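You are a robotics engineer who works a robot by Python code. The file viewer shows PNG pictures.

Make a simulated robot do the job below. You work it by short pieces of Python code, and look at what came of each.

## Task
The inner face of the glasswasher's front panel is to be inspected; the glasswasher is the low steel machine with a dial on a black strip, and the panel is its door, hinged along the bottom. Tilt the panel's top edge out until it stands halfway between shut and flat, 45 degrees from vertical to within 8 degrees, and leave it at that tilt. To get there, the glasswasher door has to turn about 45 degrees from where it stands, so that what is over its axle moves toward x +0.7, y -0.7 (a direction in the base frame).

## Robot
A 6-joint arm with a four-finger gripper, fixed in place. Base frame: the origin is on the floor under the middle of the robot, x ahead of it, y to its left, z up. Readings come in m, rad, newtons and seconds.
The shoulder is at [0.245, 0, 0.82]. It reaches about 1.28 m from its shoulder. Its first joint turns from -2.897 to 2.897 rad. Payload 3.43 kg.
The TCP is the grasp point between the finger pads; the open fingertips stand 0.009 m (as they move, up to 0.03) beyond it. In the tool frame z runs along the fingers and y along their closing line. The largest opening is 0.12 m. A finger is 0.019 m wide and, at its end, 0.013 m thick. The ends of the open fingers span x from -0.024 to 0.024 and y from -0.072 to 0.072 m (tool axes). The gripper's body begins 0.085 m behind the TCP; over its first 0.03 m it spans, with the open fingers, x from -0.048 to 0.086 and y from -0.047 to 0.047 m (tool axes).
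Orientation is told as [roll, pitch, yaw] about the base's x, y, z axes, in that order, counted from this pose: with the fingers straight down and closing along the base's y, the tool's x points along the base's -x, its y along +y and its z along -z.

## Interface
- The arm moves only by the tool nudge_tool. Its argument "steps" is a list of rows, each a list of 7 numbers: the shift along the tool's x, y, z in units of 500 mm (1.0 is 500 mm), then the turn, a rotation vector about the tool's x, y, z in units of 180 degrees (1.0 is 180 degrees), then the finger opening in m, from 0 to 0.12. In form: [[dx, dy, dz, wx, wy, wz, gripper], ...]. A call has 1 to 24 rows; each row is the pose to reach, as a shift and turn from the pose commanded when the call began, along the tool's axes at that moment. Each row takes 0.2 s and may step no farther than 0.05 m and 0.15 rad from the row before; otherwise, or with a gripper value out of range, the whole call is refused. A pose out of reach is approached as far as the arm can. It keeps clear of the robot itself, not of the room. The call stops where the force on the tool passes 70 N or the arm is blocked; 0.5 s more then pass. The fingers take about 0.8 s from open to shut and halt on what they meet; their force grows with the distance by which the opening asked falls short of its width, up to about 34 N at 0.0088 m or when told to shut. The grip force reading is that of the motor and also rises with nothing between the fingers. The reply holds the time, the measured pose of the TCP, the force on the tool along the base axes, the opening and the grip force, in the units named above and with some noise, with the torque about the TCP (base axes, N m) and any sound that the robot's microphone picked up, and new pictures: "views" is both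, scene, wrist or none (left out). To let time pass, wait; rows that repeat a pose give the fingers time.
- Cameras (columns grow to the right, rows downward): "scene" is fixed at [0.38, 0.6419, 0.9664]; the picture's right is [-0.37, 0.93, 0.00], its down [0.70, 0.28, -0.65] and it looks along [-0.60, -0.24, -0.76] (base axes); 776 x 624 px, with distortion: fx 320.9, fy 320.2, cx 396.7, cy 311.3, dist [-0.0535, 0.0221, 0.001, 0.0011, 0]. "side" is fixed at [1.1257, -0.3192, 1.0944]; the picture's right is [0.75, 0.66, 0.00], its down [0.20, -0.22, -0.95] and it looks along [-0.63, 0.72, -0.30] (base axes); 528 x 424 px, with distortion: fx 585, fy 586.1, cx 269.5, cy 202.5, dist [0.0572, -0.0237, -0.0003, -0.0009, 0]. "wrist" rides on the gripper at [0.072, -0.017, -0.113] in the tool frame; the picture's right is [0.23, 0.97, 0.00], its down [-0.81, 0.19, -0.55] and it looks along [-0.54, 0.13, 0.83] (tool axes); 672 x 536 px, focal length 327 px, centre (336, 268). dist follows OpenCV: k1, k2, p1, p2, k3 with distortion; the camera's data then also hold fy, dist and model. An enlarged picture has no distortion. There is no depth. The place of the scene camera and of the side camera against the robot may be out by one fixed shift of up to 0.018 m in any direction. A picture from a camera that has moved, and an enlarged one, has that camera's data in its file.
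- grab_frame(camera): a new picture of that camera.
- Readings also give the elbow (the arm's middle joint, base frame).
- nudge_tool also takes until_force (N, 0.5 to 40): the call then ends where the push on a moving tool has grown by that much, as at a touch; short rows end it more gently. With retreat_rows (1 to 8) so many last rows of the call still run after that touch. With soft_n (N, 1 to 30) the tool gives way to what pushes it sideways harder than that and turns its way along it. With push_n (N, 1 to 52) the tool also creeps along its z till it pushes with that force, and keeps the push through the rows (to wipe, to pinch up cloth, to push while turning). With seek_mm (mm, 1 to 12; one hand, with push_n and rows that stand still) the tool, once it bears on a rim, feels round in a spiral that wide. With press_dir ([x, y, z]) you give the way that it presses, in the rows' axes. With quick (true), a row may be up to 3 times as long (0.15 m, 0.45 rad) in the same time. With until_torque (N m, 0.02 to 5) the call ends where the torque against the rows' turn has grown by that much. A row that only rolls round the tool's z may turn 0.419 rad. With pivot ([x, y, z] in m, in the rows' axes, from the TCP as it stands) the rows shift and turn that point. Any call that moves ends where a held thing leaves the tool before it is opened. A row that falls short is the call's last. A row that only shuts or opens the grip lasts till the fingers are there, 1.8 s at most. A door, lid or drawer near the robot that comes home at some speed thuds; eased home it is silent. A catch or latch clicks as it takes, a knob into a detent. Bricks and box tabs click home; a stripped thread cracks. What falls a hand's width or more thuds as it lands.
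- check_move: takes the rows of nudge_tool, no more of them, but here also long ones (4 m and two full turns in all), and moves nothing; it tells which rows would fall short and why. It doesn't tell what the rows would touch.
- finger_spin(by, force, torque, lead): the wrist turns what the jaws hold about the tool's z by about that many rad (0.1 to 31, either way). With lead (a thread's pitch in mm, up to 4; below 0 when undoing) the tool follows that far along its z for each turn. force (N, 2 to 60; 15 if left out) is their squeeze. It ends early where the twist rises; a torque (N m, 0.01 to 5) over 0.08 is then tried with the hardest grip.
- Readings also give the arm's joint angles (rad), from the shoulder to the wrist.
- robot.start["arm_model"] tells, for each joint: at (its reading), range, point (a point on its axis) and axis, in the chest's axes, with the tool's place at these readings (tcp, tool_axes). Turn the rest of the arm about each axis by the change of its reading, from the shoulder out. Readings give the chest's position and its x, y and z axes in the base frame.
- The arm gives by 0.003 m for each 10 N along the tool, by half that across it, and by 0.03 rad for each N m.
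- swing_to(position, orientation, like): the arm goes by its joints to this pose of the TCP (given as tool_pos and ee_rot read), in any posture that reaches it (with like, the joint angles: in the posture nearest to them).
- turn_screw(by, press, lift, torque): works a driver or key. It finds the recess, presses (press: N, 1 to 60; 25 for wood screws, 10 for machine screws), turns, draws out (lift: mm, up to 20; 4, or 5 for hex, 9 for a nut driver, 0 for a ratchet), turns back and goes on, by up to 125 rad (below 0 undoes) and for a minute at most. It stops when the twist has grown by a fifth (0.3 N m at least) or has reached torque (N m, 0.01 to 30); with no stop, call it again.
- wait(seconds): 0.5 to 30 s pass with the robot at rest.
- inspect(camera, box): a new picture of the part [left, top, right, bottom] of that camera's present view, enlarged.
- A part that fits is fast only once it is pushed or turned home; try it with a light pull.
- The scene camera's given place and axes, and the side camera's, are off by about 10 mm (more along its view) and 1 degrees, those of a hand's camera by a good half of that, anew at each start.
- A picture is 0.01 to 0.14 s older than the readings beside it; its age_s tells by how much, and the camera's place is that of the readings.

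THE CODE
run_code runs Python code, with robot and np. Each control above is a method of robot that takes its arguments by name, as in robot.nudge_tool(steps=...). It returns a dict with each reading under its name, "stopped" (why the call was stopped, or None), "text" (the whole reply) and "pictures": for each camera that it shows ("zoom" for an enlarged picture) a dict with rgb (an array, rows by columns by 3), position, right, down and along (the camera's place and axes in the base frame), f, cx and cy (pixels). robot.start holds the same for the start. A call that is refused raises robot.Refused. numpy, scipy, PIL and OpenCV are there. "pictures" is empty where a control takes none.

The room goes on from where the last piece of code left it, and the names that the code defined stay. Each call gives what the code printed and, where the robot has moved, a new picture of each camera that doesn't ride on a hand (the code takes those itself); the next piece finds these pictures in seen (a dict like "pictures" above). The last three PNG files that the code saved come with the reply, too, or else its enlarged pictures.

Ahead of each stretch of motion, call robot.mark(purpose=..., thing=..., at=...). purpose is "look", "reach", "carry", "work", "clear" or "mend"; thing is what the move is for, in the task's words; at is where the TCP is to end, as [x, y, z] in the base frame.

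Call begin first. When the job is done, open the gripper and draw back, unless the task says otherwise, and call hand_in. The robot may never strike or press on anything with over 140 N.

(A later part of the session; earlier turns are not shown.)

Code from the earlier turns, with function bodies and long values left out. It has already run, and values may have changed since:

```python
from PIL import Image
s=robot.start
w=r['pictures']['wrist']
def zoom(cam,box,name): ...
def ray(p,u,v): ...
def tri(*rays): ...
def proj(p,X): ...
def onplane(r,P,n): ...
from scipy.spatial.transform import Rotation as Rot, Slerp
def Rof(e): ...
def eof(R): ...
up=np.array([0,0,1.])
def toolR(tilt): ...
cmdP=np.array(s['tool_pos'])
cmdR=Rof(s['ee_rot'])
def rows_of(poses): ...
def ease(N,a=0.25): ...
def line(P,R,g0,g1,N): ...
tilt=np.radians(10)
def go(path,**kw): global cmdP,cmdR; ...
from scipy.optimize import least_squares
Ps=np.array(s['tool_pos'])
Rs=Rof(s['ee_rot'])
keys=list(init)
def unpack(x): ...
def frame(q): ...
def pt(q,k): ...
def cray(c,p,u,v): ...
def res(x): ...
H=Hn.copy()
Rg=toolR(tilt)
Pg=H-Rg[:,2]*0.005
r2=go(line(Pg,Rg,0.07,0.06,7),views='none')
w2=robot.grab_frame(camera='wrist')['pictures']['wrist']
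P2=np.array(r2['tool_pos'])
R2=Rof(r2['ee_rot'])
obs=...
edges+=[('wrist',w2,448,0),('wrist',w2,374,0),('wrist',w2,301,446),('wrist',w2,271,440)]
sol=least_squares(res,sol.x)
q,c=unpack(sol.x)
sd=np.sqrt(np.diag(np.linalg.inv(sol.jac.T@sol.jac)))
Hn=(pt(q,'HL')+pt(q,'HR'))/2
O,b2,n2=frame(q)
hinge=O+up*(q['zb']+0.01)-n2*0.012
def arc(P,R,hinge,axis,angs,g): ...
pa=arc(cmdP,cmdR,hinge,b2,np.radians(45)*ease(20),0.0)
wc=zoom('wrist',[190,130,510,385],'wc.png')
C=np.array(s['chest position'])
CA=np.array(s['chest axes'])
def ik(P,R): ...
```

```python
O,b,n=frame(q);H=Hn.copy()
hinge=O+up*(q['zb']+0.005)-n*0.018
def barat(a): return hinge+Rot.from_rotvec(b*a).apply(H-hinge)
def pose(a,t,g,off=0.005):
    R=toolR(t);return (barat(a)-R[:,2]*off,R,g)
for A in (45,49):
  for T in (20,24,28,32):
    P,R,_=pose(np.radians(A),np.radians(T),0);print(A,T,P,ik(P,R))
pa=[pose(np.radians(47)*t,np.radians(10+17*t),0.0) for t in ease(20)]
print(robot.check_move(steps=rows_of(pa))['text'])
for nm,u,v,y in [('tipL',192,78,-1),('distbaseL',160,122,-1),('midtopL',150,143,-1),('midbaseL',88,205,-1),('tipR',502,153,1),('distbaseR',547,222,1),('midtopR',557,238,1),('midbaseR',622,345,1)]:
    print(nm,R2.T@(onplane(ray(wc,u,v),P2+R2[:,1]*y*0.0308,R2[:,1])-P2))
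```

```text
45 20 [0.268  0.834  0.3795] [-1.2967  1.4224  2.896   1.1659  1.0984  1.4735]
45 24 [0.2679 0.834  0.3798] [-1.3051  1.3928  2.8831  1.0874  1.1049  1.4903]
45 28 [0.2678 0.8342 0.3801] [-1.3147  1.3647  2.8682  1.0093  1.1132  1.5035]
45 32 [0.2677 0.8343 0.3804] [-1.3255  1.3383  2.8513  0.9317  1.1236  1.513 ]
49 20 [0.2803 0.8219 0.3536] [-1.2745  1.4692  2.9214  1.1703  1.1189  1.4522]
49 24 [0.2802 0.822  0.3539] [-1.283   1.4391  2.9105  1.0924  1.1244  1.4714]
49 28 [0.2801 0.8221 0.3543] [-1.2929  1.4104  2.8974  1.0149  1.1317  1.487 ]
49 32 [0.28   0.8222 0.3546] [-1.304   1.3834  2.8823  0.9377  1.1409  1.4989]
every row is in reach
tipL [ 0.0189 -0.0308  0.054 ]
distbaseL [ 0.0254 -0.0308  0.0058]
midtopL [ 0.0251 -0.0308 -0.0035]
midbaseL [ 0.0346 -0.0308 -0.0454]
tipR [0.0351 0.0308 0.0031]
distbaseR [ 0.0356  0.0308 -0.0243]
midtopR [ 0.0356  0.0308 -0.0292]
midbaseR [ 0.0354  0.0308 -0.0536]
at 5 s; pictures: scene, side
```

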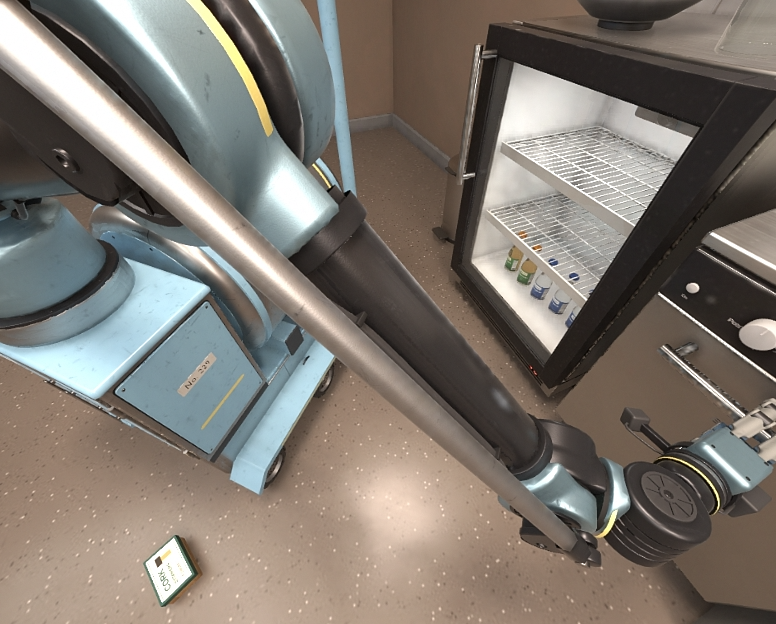

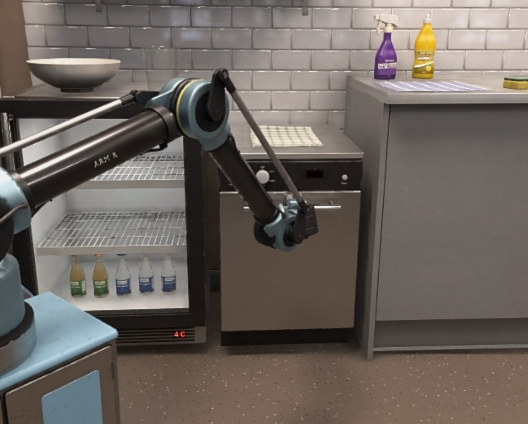

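```python
def crop(p,box,name,k=5):
    Image.fromarray(p['rgb']).crop(box).resize(((box[2]-box[0])*k,(box[3]-box[1])*k),Image.BICUBIC).point(lambda v:min(255,int(255*(v/255)**0.6))).save(name)
crop(w0,(430,220,600,400),'a.png');crop(w0,(100,140,230,330),'b.png')
wd=robot.inspect(camera='wrist',box=[215,145,465,345])['pictures']['zoom']
Image.fromarray(wd['rgb']).point(lambda v:min(255,int(255*(v/255)**0.6))).save('c.png')
```

```text
Traceback (most recent call last):
  File "code12", line 4, in <module>
    crop(w0,(430,220,600,400),'a.png');crop(w0,(100,140,230,330),'b.png')
         ^^
NameError: name 'w0' is not defined
at 5 s; pictures: none, as the robot has not moved
```

```python
w0=w
crop(w0,(430,220,600,400),'a.png');crop(w0,(100,140,230,330),'b.png')
wd=robot.inspect(camera='wrist',box=[215,145,465,345])['pictures']['zoom']
Image.fromarray(wd['rgb']).point(lambda v:min(255,int(255*(v/255)**0.6))).save('c.png')
```

```text
at 5 s; pictures: a.png, b.png, c.png
```

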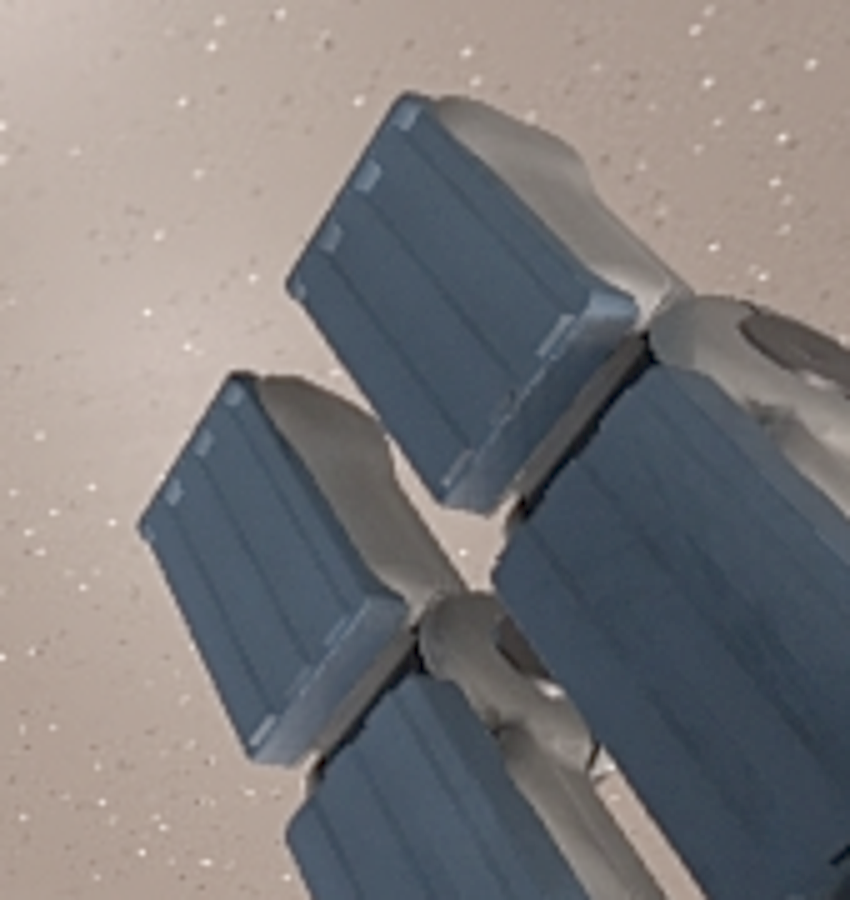

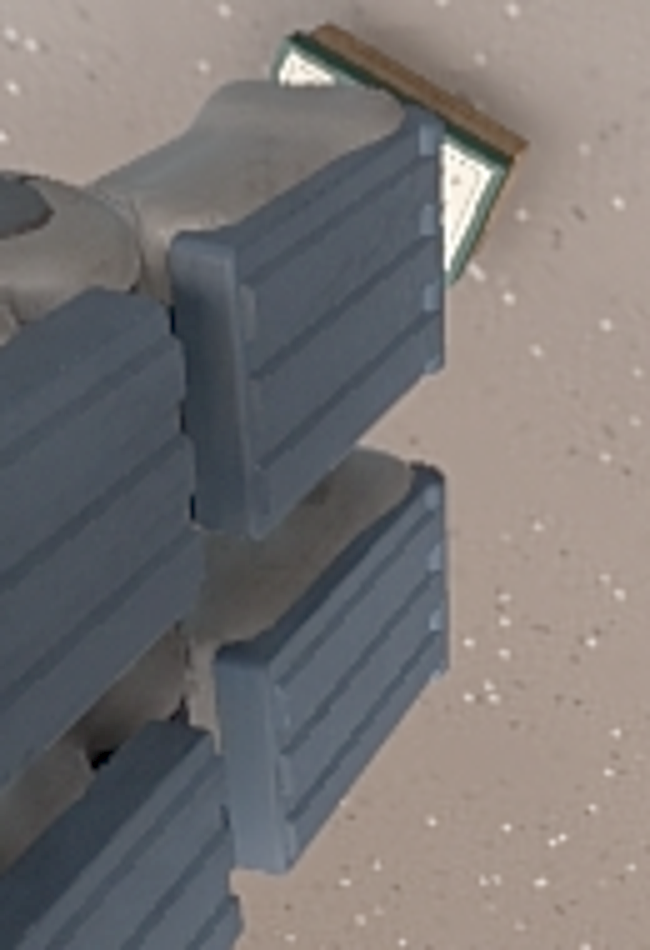

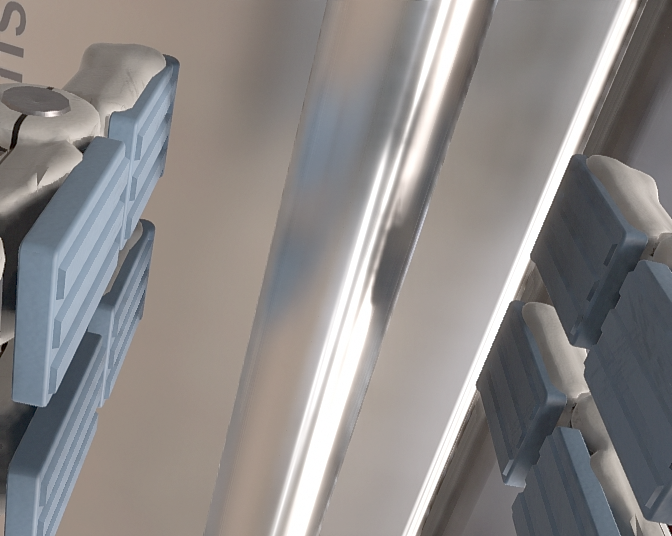

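```python
A_=lambda u,v:(430+u/5,220+v/5);B_=lambda u,v:(100+u/5,140+v/5)
# (picture, pose, half gap, side, x index, tip/base, pixel)
pad=[(w0,Ps,Rs,.06,1,0,'t0',A_(403,92)),(w0,Ps,Rs,.06,1,1,'t0',A_(284,287)),(w0,Ps,Rs,.06,1,2,'t0',A_(232,370)),(w0,Ps,Rs,.06,1,3,'t0',A_(136,528)),
(w0,Ps,Rs,.06,1,0,'b0',A_(592,297)),(w0,Ps,Rs,.06,1,1,'b0',A_(442,503)),(w0,Ps,Rs,.06,1,2,'b0',A_(368,598)),(w0,Ps,Rs,.06,1,3,'b0',A_(250,760)),
(w0,Ps,Rs,.06,-1,0,'t0',B_(440,112)),(w0,Ps,Rs,.06,-1,1,'t0',B_(444,368)),(w0,Ps,Rs,.06,-1,2,'t0',B_(443,468)),(w0,Ps,Rs,.06,-1,3,'t0',B_(448,670)),
(w0,Ps,Rs,.06,-1,0,'b0',B_(232,243)),(w0,Ps,Rs,.06,-1,1,'b0',B_(258,538)),(w0,Ps,Rs,.06,-1,2,'b0',B_(268,660)),(w0,Ps,Rs,.06,-1,3,'b0',B_(286,873)),
(wd,P2,R2,.0308,1,0,'t2',(574,154)),(wd,P2,R2,.0308,1,1,'t2',(530,258)),(wd,P2,R2,.0308,1,2,'t2',(511,300)),(wd,P2,R2,.0308,1,3,'t2',(476,386)),
(wd,P2,R2,.0308,1,0,'b2',(628,232)),(wd,P2,R2,.0308,1,1,'b2',(571,344)),(wd,P2,R2,.0308,1,2,'b2',(548,395)),(wd,P2,R2,.0308,1,3,'b2',(504,484)),
(wd,P2,R2,.0308,-1,0,'t2',(180,57)),(wd,P2,R2,.0308,-1,1,'t2',(162,175)),(wd,P2,R2,.0308,-1,2,'t2',(155,221)),(wd,P2,R2,.0308,-1,0,'b2',(133,116))]
NX=len(keys)+18
def res2(x):
    q,c=unpack(x[:NX]);t0,t2,ln,xo,xi=x[NX:];out=list(res(x[:NX]))
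    cw=c['wrist'];ct=np.r_[R2.T@cw[:3],R2.T@cw[3:]]
    for p,P,R,h,sg,i,k,(u,v) in pad:
        z=(t0 if k[1]=='0' else t2)-(ln if k[0]=='b' else 0)
        X=P+R@np.array([[xo,xi,-xi,-xo][i],sg*h,z])
        o,d=cray(np.r_[R@ct[:3],R@ct[3:]],p,u,v);out+=list(np.cross(X-o,d)/0.001)
    out+=[(t0-0.009)/0.002,(xo-0.024)/0.001,(xi-0.005)/0.001]
    return np.array(out)
so2=least_squares(res2,np.r_[sol.x,0.009,0.025,0.025,0.024,0.005]);q2,c2=unpack(so2.x[:NX])
print(so2.cost,so2.x[NX:],{k:round(v,4) for k,v in list(q2.items())[:12]},c2)
H2=(pt(q2,'HL')+pt(q2,'HR'))/2;print(H2,R2.T@(H2-P2))
```

```text
71.54181863677424 [0.0065 0.0268 0.0269 0.0234 0.0045] {'ox': np.float64(0.0164), 'oy': np.float64(1.0871), 'psi': np.float64(0.7901), 'W': np.float64(0.451), 'zt': np.float64(0.5924), 'zb': np.float64(0.1087), 'L': np.float64(0.3008), 'so': np.float64(0.055), 'zh': np.float64(0.5551), 'rr': np.float64(0.0105), 'pl': np.float64(0.1301), 'ds': np.float64(0.0071)} {'side': array([ 0.0019,  0.0065,  0.0022,  0.0122, -0.0024, -0.0076]), 'scene': array([ 0.0049,  0.0015,  0.0186,  0.0042,  0.0011, -0.0008]), 'wrist': array([-0.003 ,  0.0119, -0.0037, -0.0052, -0.0086, -0.0031])}
[0.0555 1.0484 0.5551] [-0.0026  0.      0.0141]
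at 5 s; pictures: none, as the robot has not moved
```

```python
q,c=q2,c2
O,b,n=frame(q);H=H2.copy()
hinge=O+up*(q['zb']+0.005)-n*0.018
Pg=cmdP+cmdR[:,2]*0.007;Rg=toolR(tilt)
robot.mark(purpose='reach',thing="handle of the glasswasher's front panel",at=[float(v) for v in Pg])
r3=go([(Pg,Rg,0.045),(Pg,Rg,0.03),(Pg,Rg,0.0),(Pg,Rg,0.0)],views='none')
w3=robot.grab_frame(camera='wrist')['pictures']['wrist']
Image.fromarray(w3['rgb']).save('w3.png')
```

```text
time_s: 6.7
tool_pos: [0.0586, 1.0404, 0.5566]
ee_rot: [1.392, 0.0, 0.794]
force: [0.9, -0.9, -2.2]
mean force: [0.12, 0.0, -1.87]
moment: [-0.04, -0.09, 0.2]
finger_gap: 0.0207
finger_force: 33.6
joint angles: [-1.599, 1.333, 0.0, 2.428, 1.306, 0.784, 0.183]
elbow: [0.2295, 0.4844, 0.9378]
joints allow a turn about the tool's z of: [2.793, -3.142]
chest position: [0.2567, 0.0, 0.8165]
chest axes: [[0.9999, 0.0001, -0.0132], [-0.0001, 1.0, -0.0004], [0.0132, 0.0004, 0.9999]] 
stopped: None
at 7 s; pictures: scene, side, w3.png
```

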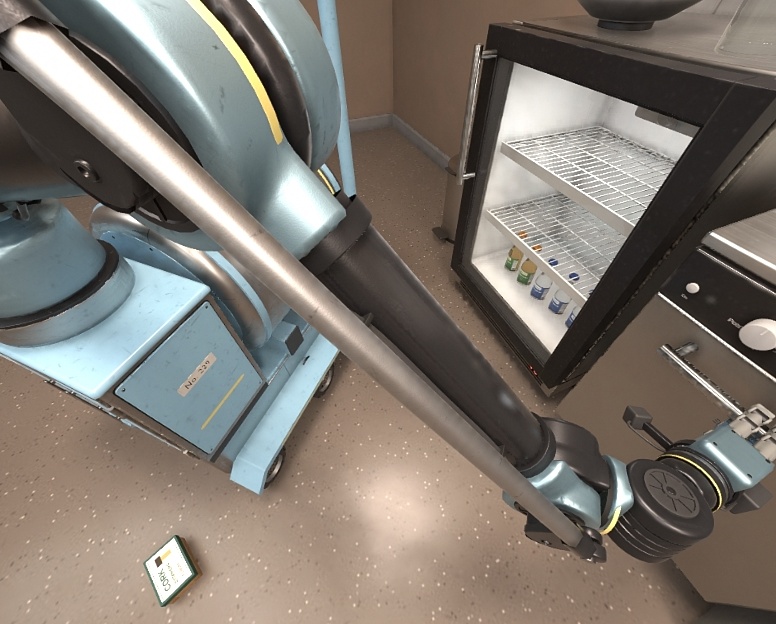

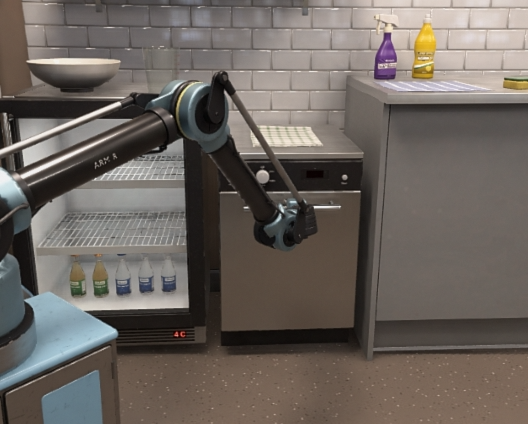

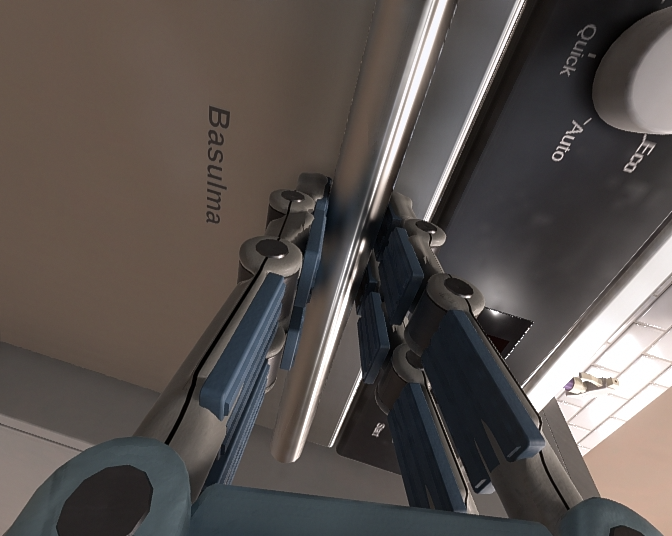

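```python
off=0.007
H=cmdP+cmdR[:,2]*off
tl=lambda a:np.radians(10)+a*16/45
robot.mark(purpose='work',thing="glasswasher's front panel (door)",at=[float(v) for v in pose(np.radians(45),tl(np.radians(45)),0,off)[0]])
pa=[pose(a,tl(a),0.0,off) for a in np.radians(15)*ease(10,0.4)]
r4=go(pa,views='none')
w4=robot.grab_frame(camera='wrist')['pictures']['wrist']
Image.fromarray(w4['rgb']).save('w4.png')
print(cmdP,eof(cmdR))
```

```text
time_s: 9.2
tool_pos: [0.1347, 0.9633, 0.5275]
ee_rot: [1.317, 0.0, 0.787]
force: [-4.0, 4.7, 9.3]
moment: [0.19, 0.22, -0.08]
finger_gap: 0.0212
finger_force: 33.7
joint angles: [-1.51, 1.26, 0.0, 2.609, 1.225, 0.874, 0.216]
elbow: [0.2755, 0.4742, 0.9692]
joints allow a turn about the tool's z of: [2.793, -3.142]
chest position: [0.2566, -0.0004, 0.8165]
chest axes: [[0.9999, 0.0001, -0.0131], [-0.0001, 1.0, 0.0001], [0.0131, -0.0001, 0.9999]] 
stopped: None
[0.138  0.9609 0.524 ] [1.3032 0.     0.7901]
at 9 s; pictures: scene, side, w4.png
```

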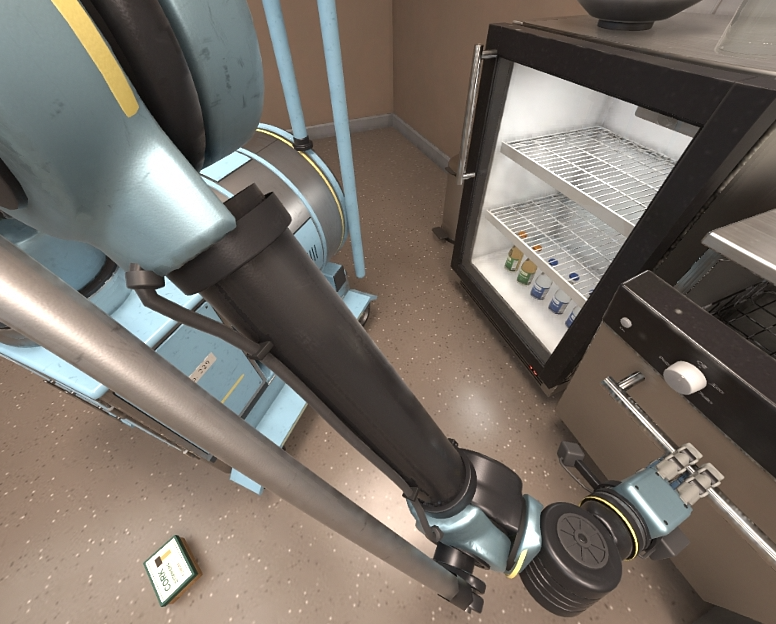

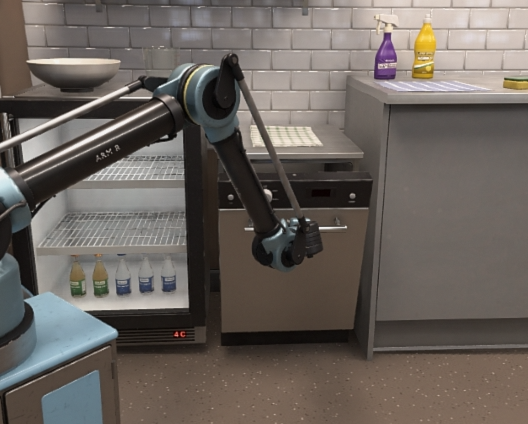

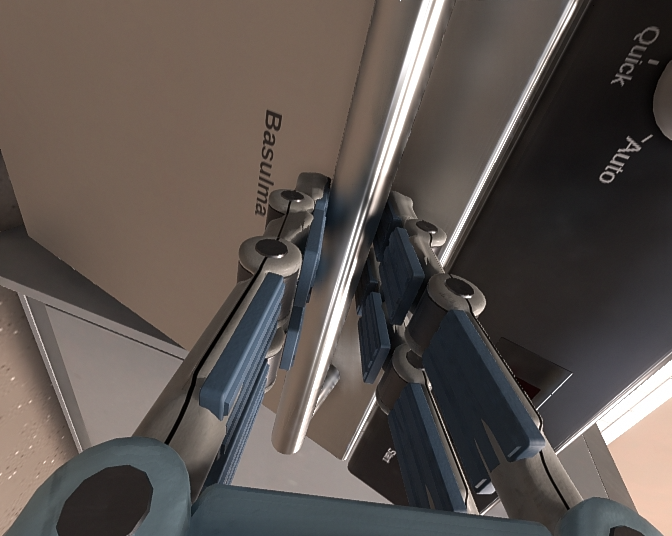

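```python
s4=zoom('scene',[580,265,756,407],'s4.png')
d4=zoom('side',[290,170,380,242],'d4.png')
e4=zoom('side',[320,300,390,356],'e4.png')
```

```text
s4.png {'f': 1353.0, 'cx': -783.6, 'cy': 208.7} (628, 776, 3)
d4.png {'f': 3438.4, 'cx': -120.4, 'cy': 191.9} (425, 528, 3)
e4.png {'f': 4426.0, 'cx': -380.9, 'cy': -731.9} (425, 528, 3)
at 9 s; pictures: s4.png, d4.png, e4.png
```

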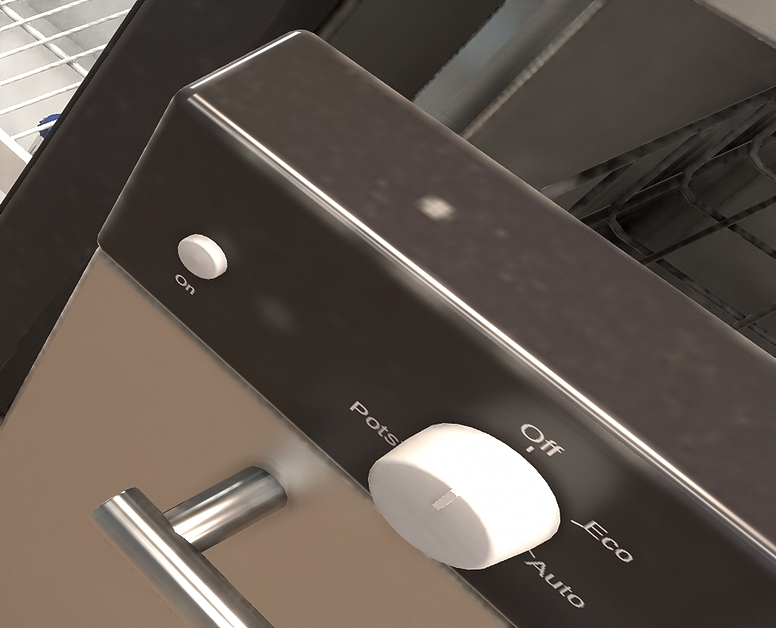

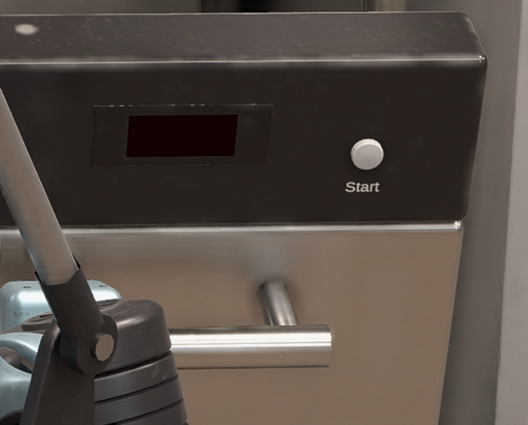

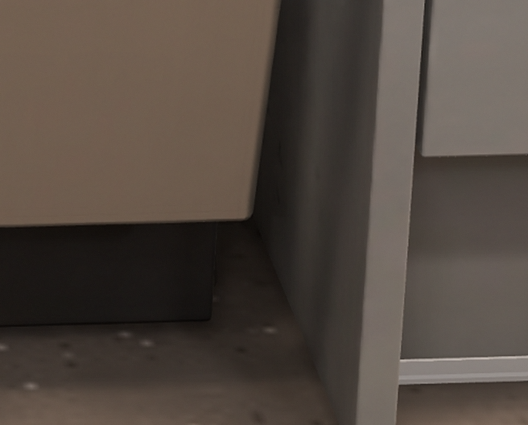

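```python
ob4=[('scene',s4,'TL',99,247),('scene',s4,'HL',115,503),('scene',s4,'PL',267,487),('scene',s4,'ptr',436,506),('scene',s4,'Auto',555,585),('scene',s4,'Eco',610,542),
('side',d4,'TR',463,223),('side',d4,'HR',331,345),('side',d4,'Start',362,187),('side',d4,'btn',367,156),('side',d4,'PR',272,296),('side',e4,'BR',252,219)]
def resh(x,sets):
    hg=O+n*x[0]+up*x[1];out=[]
    for a,ob in zip(x[2:],sets):
        for cam,p,k,u,v in ob:
            X0=pt(q,k)
            for cam_,p_,k_,u_,v_ in obs:   # start from where this camera saw the point
                if cam_==cam and k_==k:
                    o,d=cray(c[cam],p_,u_,v_);X0=o+d*((X0-o)@d)
            X=hg+Rot.from_rotvec(b*a).apply(X0-hg)
            o,d=cray(c[cam],p,u,v);out+=list(np.cross(X-o,d)/0.0007)
    return np.array(out)
sh=least_squares(resh,[-0.018,0.114,0.25],args=([ob4],))
print(sh.x,np.degrees(sh.x[2]),sh.cost,np.sqrt(np.diag(np.linalg.inv(sh.jac.T@sh.jac))))
hg=O+n*sh.x[0]+up*sh.x[1]
P4=np.array(r4['tool_pos']);R4=Rof(r4['ee_rot']);P3=np.array(r3['tool_pos']);R3=Rof(r3['ee_rot'])
print('bar in tool before',R3.T@(H2-P3),'now',R4.T@(hg+Rot.from_rotvec(b*sh.x[2]).apply(H2-hg)-P4))
```

```text
[-0.0266  0.1123  0.2477] 14.190338973747549 32.17655800616643 [0.0021 0.0044 0.002 ]
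bar in tool before [-0.0035 -0.      0.008 ] now [-0.0047 -0.0031  0.0112]
at 9 s; pictures: none, as the robot has not moved
```

```python
hinge=O-n*0.025+up*0.112
a4=sh.x[2]
H=hinge+Rot.from_rotvec(-b*a4).apply(P4+R4[:,2]*0.011-hinge)
H+=b*((cmdP-H)@b)
aa=np.radians(14.9+(45.6-14.9)*ease(15,0.3))
pa=[pose(a,tl(a),0.0,0.011+0.003*(a-aa[0])/(aa[-1]-aa[0])) for a in aa]
print(cmdP,pa[0][0],pa[-1][0])
ck=robot.check_move(steps=rows_of(pa))['text'];print(ck)
if 'every row' in ck:
    robot.mark(purpose='work',thing="glasswasher's front panel (door)",at=[float(v) for v in pa[-1][0]])
    r5=go(pa,views='none')
    w5=robot.grab_frame(camera='wrist')['pictures']['wrist']
    Image.fromarray(w5['rgb']).save('w5.png')
    print(cmdP,eof(cmdR))
```

```text
[0.138  0.9609 0.524 ] [0.1403 0.9585 0.5243] [0.2699 0.8301 0.3738]
every row is in reach
time_s: 12.5
tool_pos: [0.2687, 0.8318, 0.3767]
ee_rot: [1.132, 0.004, 0.792]
force: [-4.4, -1.6, 8.5]
moment: [0.22, 0.31, 0.03]
finger_gap: 0.0217
finger_force: 34.3
joint angles: [-1.319, 1.382, 0.0, 2.89, 1.061, 1.098, 0.243]
elbow: [0.3646, 0.4706, 0.9156]
joints allow a turn about the tool's z of: [2.618, -3.142]
chest position: [0.2567, -0.0004, 0.8165]
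chest axes: [[0.9999, 0.0001, -0.0131], [-0.0001, 1.0, 0.0002], [0.0131, -0.0002, 0.9999]] 
stopped: None
[0.2699 0.8301 0.3738] [1.1133 0.     0.7901]
at 12 s; pictures: scene, side, w5.png
```

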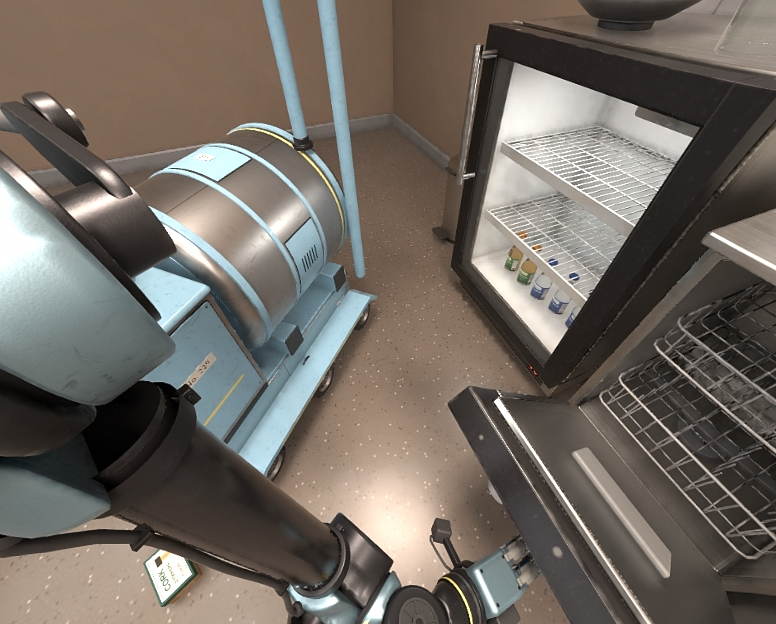

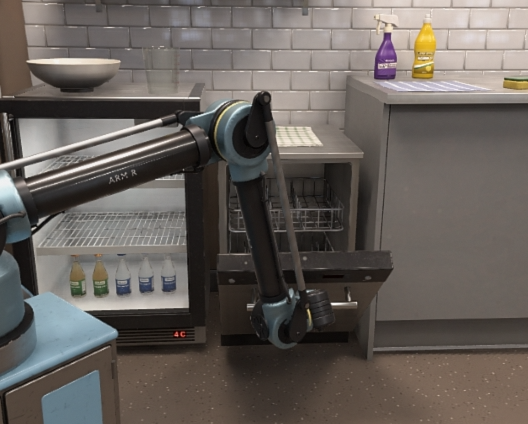

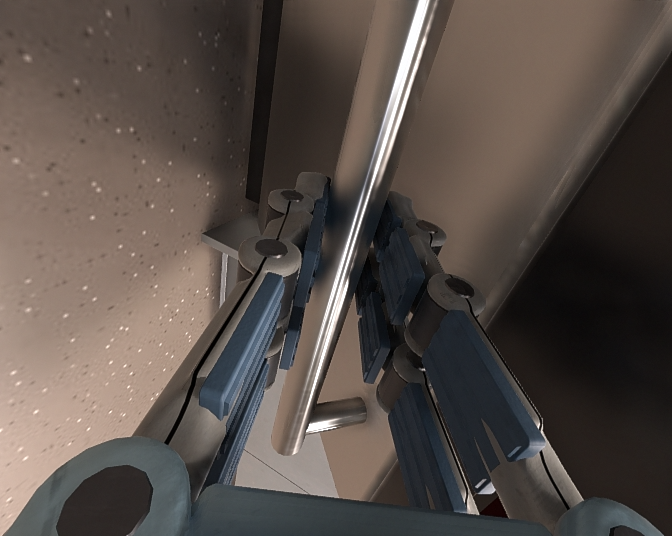

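```python
d5=zoom('side',[305,243,405,323],'d5.png')
e5=zoom('side',[320,300,390,356],'e5.png')
s5=zoom('scene',[400,370,700,612],'s5.png')
```

```text
d5.png {'f': 3099.7, 'cx': -188.1, 'cy': -212.5} (425, 528, 3)
e5.png {'f': 4426.0, 'cx': -380.9, 'cy': -731.9} (425, 528, 3)
s5.png {'f': 802.9, 'cx': -6.1, 'cy': -147.4} (628, 776, 3)
at 12 s; pictures: d5.png, e5.png, s5.png
```

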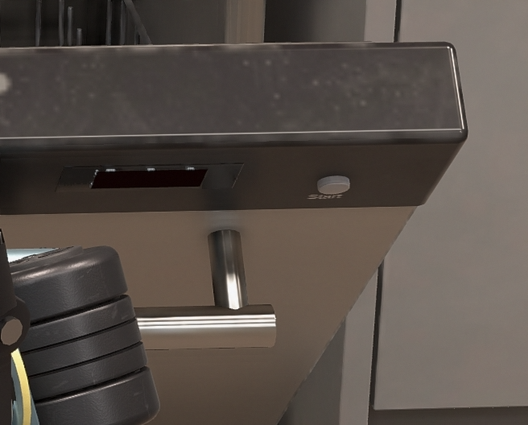

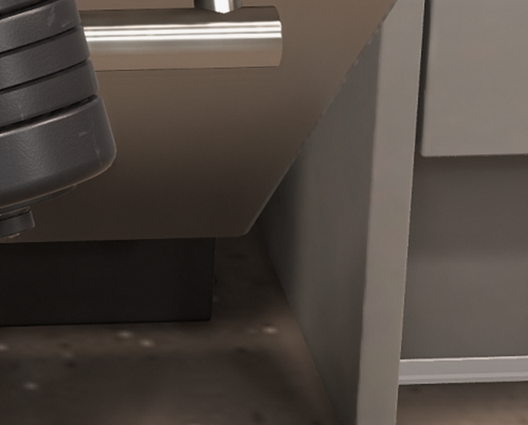

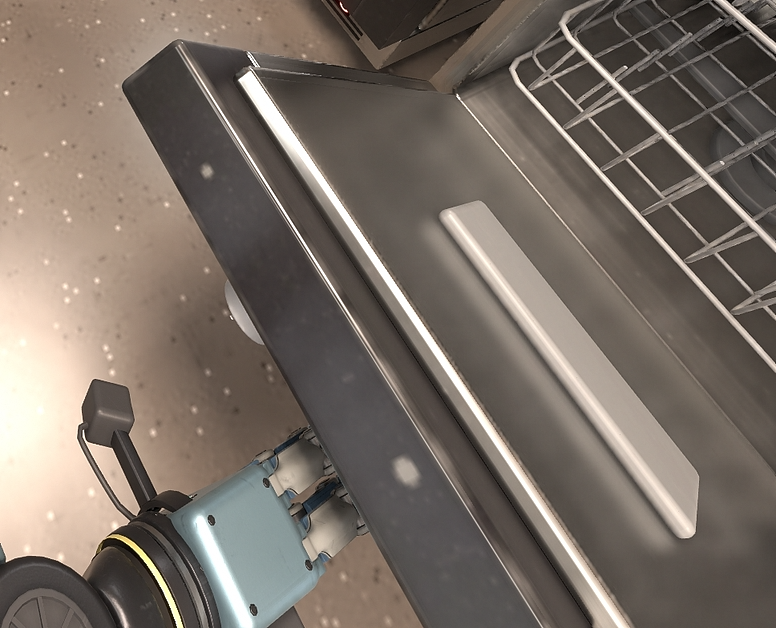

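```python
ob5=[('side',d5,'TR',420,205),('side',d5,'HR',276,326),('side',d5,'Start',325,197),('side',d5,'btn',334,187),('side',d5,'PR',224,238),('side',e5,'BR',246,235)]
sh=least_squares(resh,[-0.025,0.112,0.25,0.78],args=([ob4,ob5],))
print(sh.x,np.degrees(sh.x[2:]),sh.cost)
if abs(np.degrees(sh.x[3])-45)<2.5:
    robot.mark(purpose='clear',thing="handle of the glasswasher's front panel",at=[float(v) for v in cmdP])
    r6=go([(cmdP,cmdR,0.038)]*3,views='none')
    w6=robot.grab_frame(camera='wrist')['pictures']['wrist']
    Image.fromarray(w6['rgb']).save('w6.png')
    d6=zoom('side',[305,243,405,323],'d6.png')
```

```text
[-0.0332  0.1155  0.246   0.7866] [14.0955 45.0671] 62.81273933699316
time_s: 14.2
tool_pos: [0.2682, 0.8296, 0.376]
ee_rot: [1.132, 0.003, 0.795]
force: [-0.4, 0.3, 0.1]
mean force: [-0.48, -0.31, 0.35]
moment: [0.04, 0.03, -0.03]
finger_gap: 0.0381
finger_force: 0.0
joint angles: [-1.319, 1.381, 0.0, 2.89, 1.065, 1.1, 0.241]
elbow: [0.3679, 0.4734, 0.9153]
joints allow a turn about the tool's z of: [2.618, -3.142]
chest position: [0.2568, -0.0002, 0.8165]
chest axes: [[0.9999, 0.0001, -0.0133], [-0.0001, 1.0, -0.0001], [0.0133, 0.0001, 0.9999]] 
stopped: None
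d6.png {'f': 3099.7, 'cx': -188.1, 'cy': -212.5} (425, 528, 3)
at 14 s; pictures: scene, side, w6.png, d6.png
```

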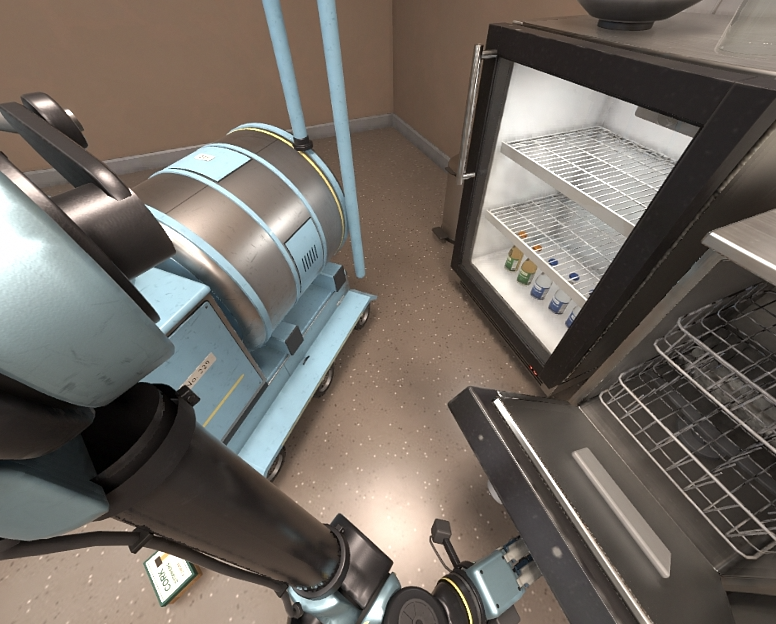

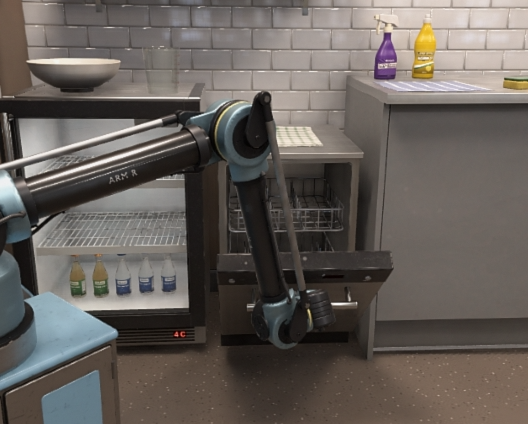

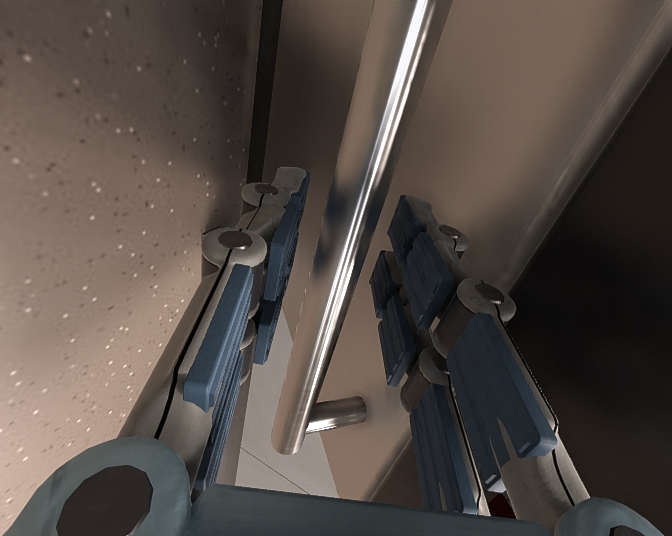

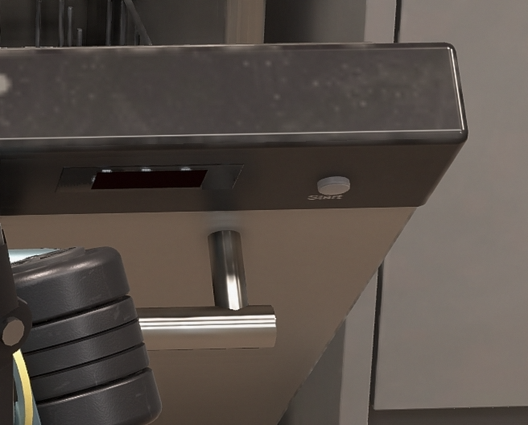

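```python
a5=sh.x[3];hg=O+n*sh.x[0]+up*sh.x[1]
def doorco(X):
    Y=hg+Rot.from_rotvec(-b*a5).apply(X-hg)-O;return np.array([Y@b,Y@n-0.007,Y[2]])
Pe=cmdP-cmdR[:,2]*0.22+b*0.11
pr=[(cmdP+(Pe-cmdP)*t,cmdR.copy(),0.038+(0.10-0.038)*np.clip((t-0.35)/0.65,0,1)) for t in ease(10,0.35)]
for P,R,g in pr:print(P,ik(P,R)[:3],round(g,3),'upper tip',doorco(P+R@np.array([0,g/2+0.013,0.03])))
print(robot.check_move(steps=rows_of(pr))['text'])
```

```text
[0.2747 0.8288 0.3759] [-1.2993  1.3828  2.8855] 0.038 upper tip [-0.0018  0.017   0.5633]
[0.2889 0.8248 0.3822] [-1.2784  1.3702  2.8824] 0.038 upper tip [0.0054 0.0216 0.5769]
[0.3125 0.8182 0.3928] [-1.2436  1.3496  2.8753] 0.038 upper tip [0.0174 0.0293 0.5996]
[0.3456 0.809  0.4076] [-1.1952  1.3215  2.8615] 0.038 upper tip [0.0341 0.04   0.6313]
[0.3788 0.7997 0.4224] [-1.1472  1.2947  2.8432] 0.052 upper tip [0.0508 0.044  0.6653]
[0.4119 0.7905 0.4371] [-1.0999  1.2692  2.8206] 0.067 upper tip [0.0676 0.0479 0.6993]
[0.445  0.7812 0.4519] [-1.0535  1.2452  2.7938] 0.081 upper tip [0.0843 0.0517 0.7333]
[0.4687 0.7746 0.4625] [-1.0209  1.2292  2.7724] 0.092 upper tip [0.0963 0.0545 0.7577]
[0.4828 0.7706 0.4688] [-1.0017  1.2201  2.7586] 0.098 upper tip [0.1035 0.0562 0.7722]
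[0.4876 0.7693 0.4709] [-0.9953  1.2171  2.7538] 0.1 upper tip [0.1058 0.0567 0.7771]
every row is in reach
at 14 s; pictures: scene, side
```

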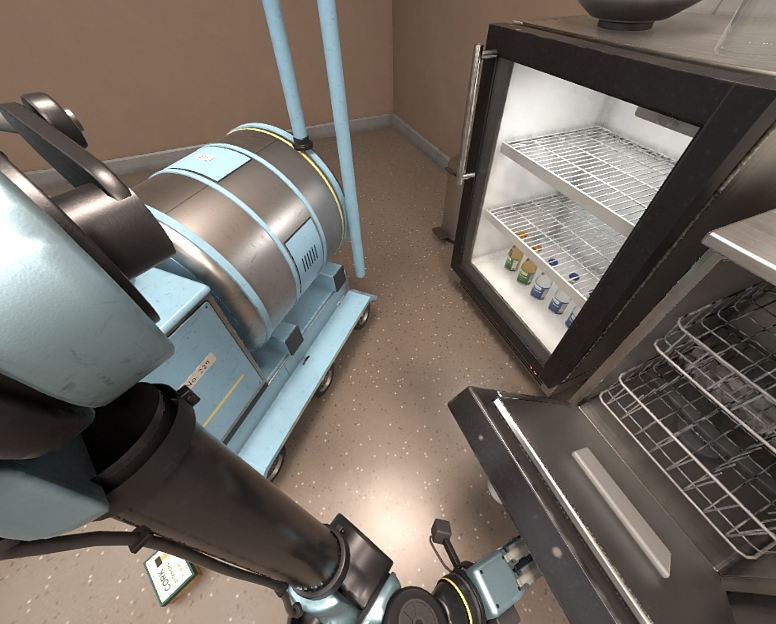

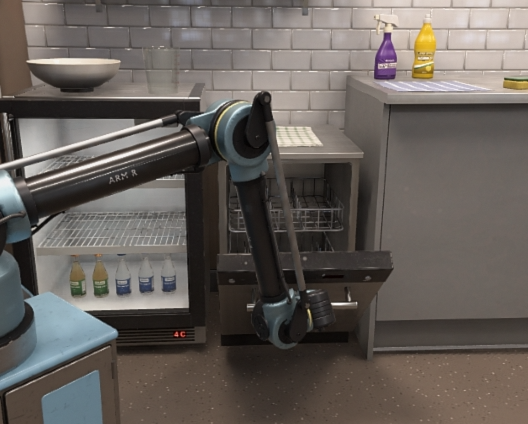

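```python
Pe=cmdP-cmdR[:,2]*0.26+b*0.13
pr=[(cmdP+(Pe-cmdP)*t,cmdR.copy(),min(0.12,0.038+(0.12-0.038)*np.clip((t-0.35)/0.65,0,1))) for t in ease(11,0.35)]
ck=robot.check_move(steps=rows_of(pr))['text'];print(ck)
if 'every row' in ck:
    robot.mark(purpose='clear',thing="glasswasher's front panel (door)",at=[float(v) for v in Pe])
    r7=go(pr,views='none')
    d7=zoom('side',[305,243,405,323],'d7.png')
    f7=zoom('side',[205,243,335,347],'f7.png')
    s7=zoom('scene',[400,370,700,612],'s7.png')
```

```text
every row is in reach
time_s: 17.4
tool_pos: [0.5271, 0.761, 0.4898]
ee_rot: [1.114, 0.003, 0.791]
force: [0.2, -0.3, -0.2]
moment: [0.02, 0.01, 0.01]
finger_gap: 0.1199
finger_force: 0.0
joint angles: [-0.955, 1.183, 0.0, 2.716, 1.1, 1.421, 0.068]
elbow: [0.5115, 0.3752, 1.0078]
joints allow a turn about the tool's z of: [2.793, -2.967]
chest position: [0.2568, -0.0003, 0.8164]
chest axes: [[0.9999, 0.0, -0.0133], [-0.0001, 1.0, -0.0001], [0.0133, 0.0001, 0.9999]] 
stopped: None
d7.png {'f': 3099.7, 'cx': -188.1, 'cy': -212.5} (425, 528, 3)
f7.png {'f': 2378.8, 'cx': 261.9, 'cy': -162.0} (425, 528, 3)
s7.png {'f': 802.9, 'cx': -6.1, 'cy': -147.4} (628, 776, 3)
at 17 s; pictures: scene, side, d7.png, f7.png, s7.png
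```

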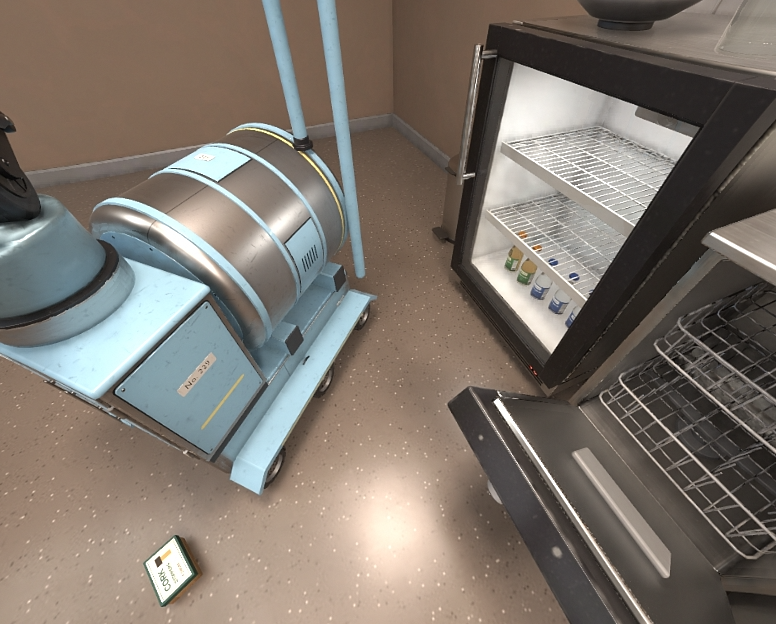

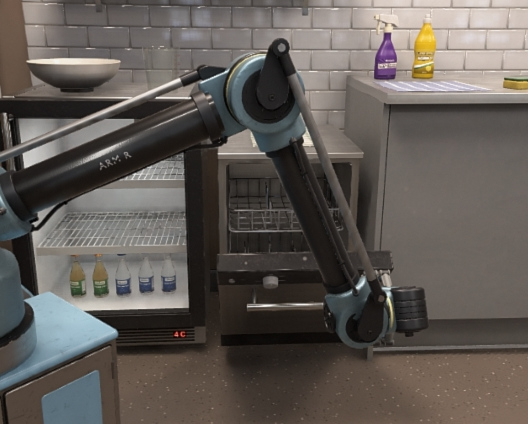

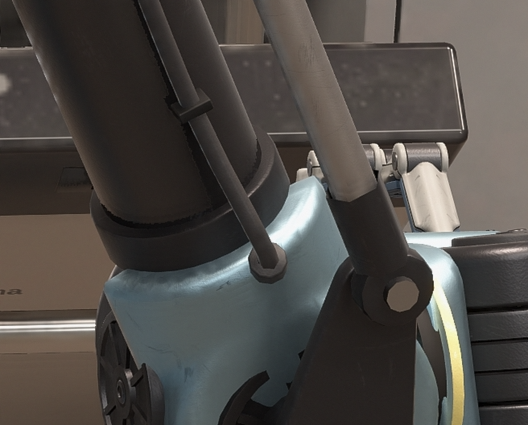

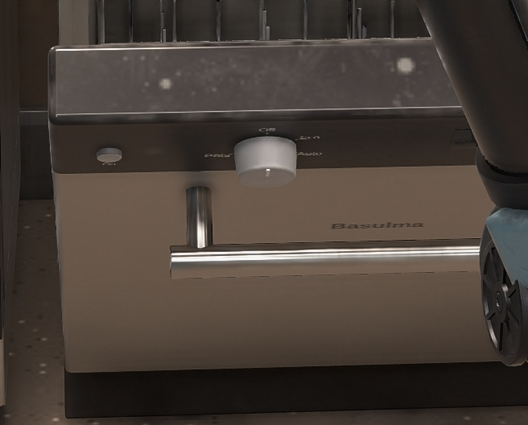

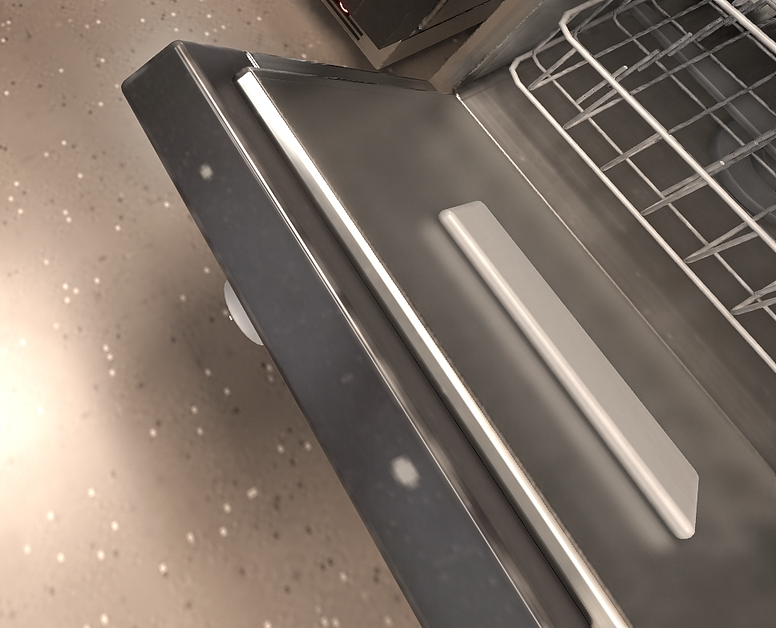

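Request:
hand_in()

```text
Handed in.
```

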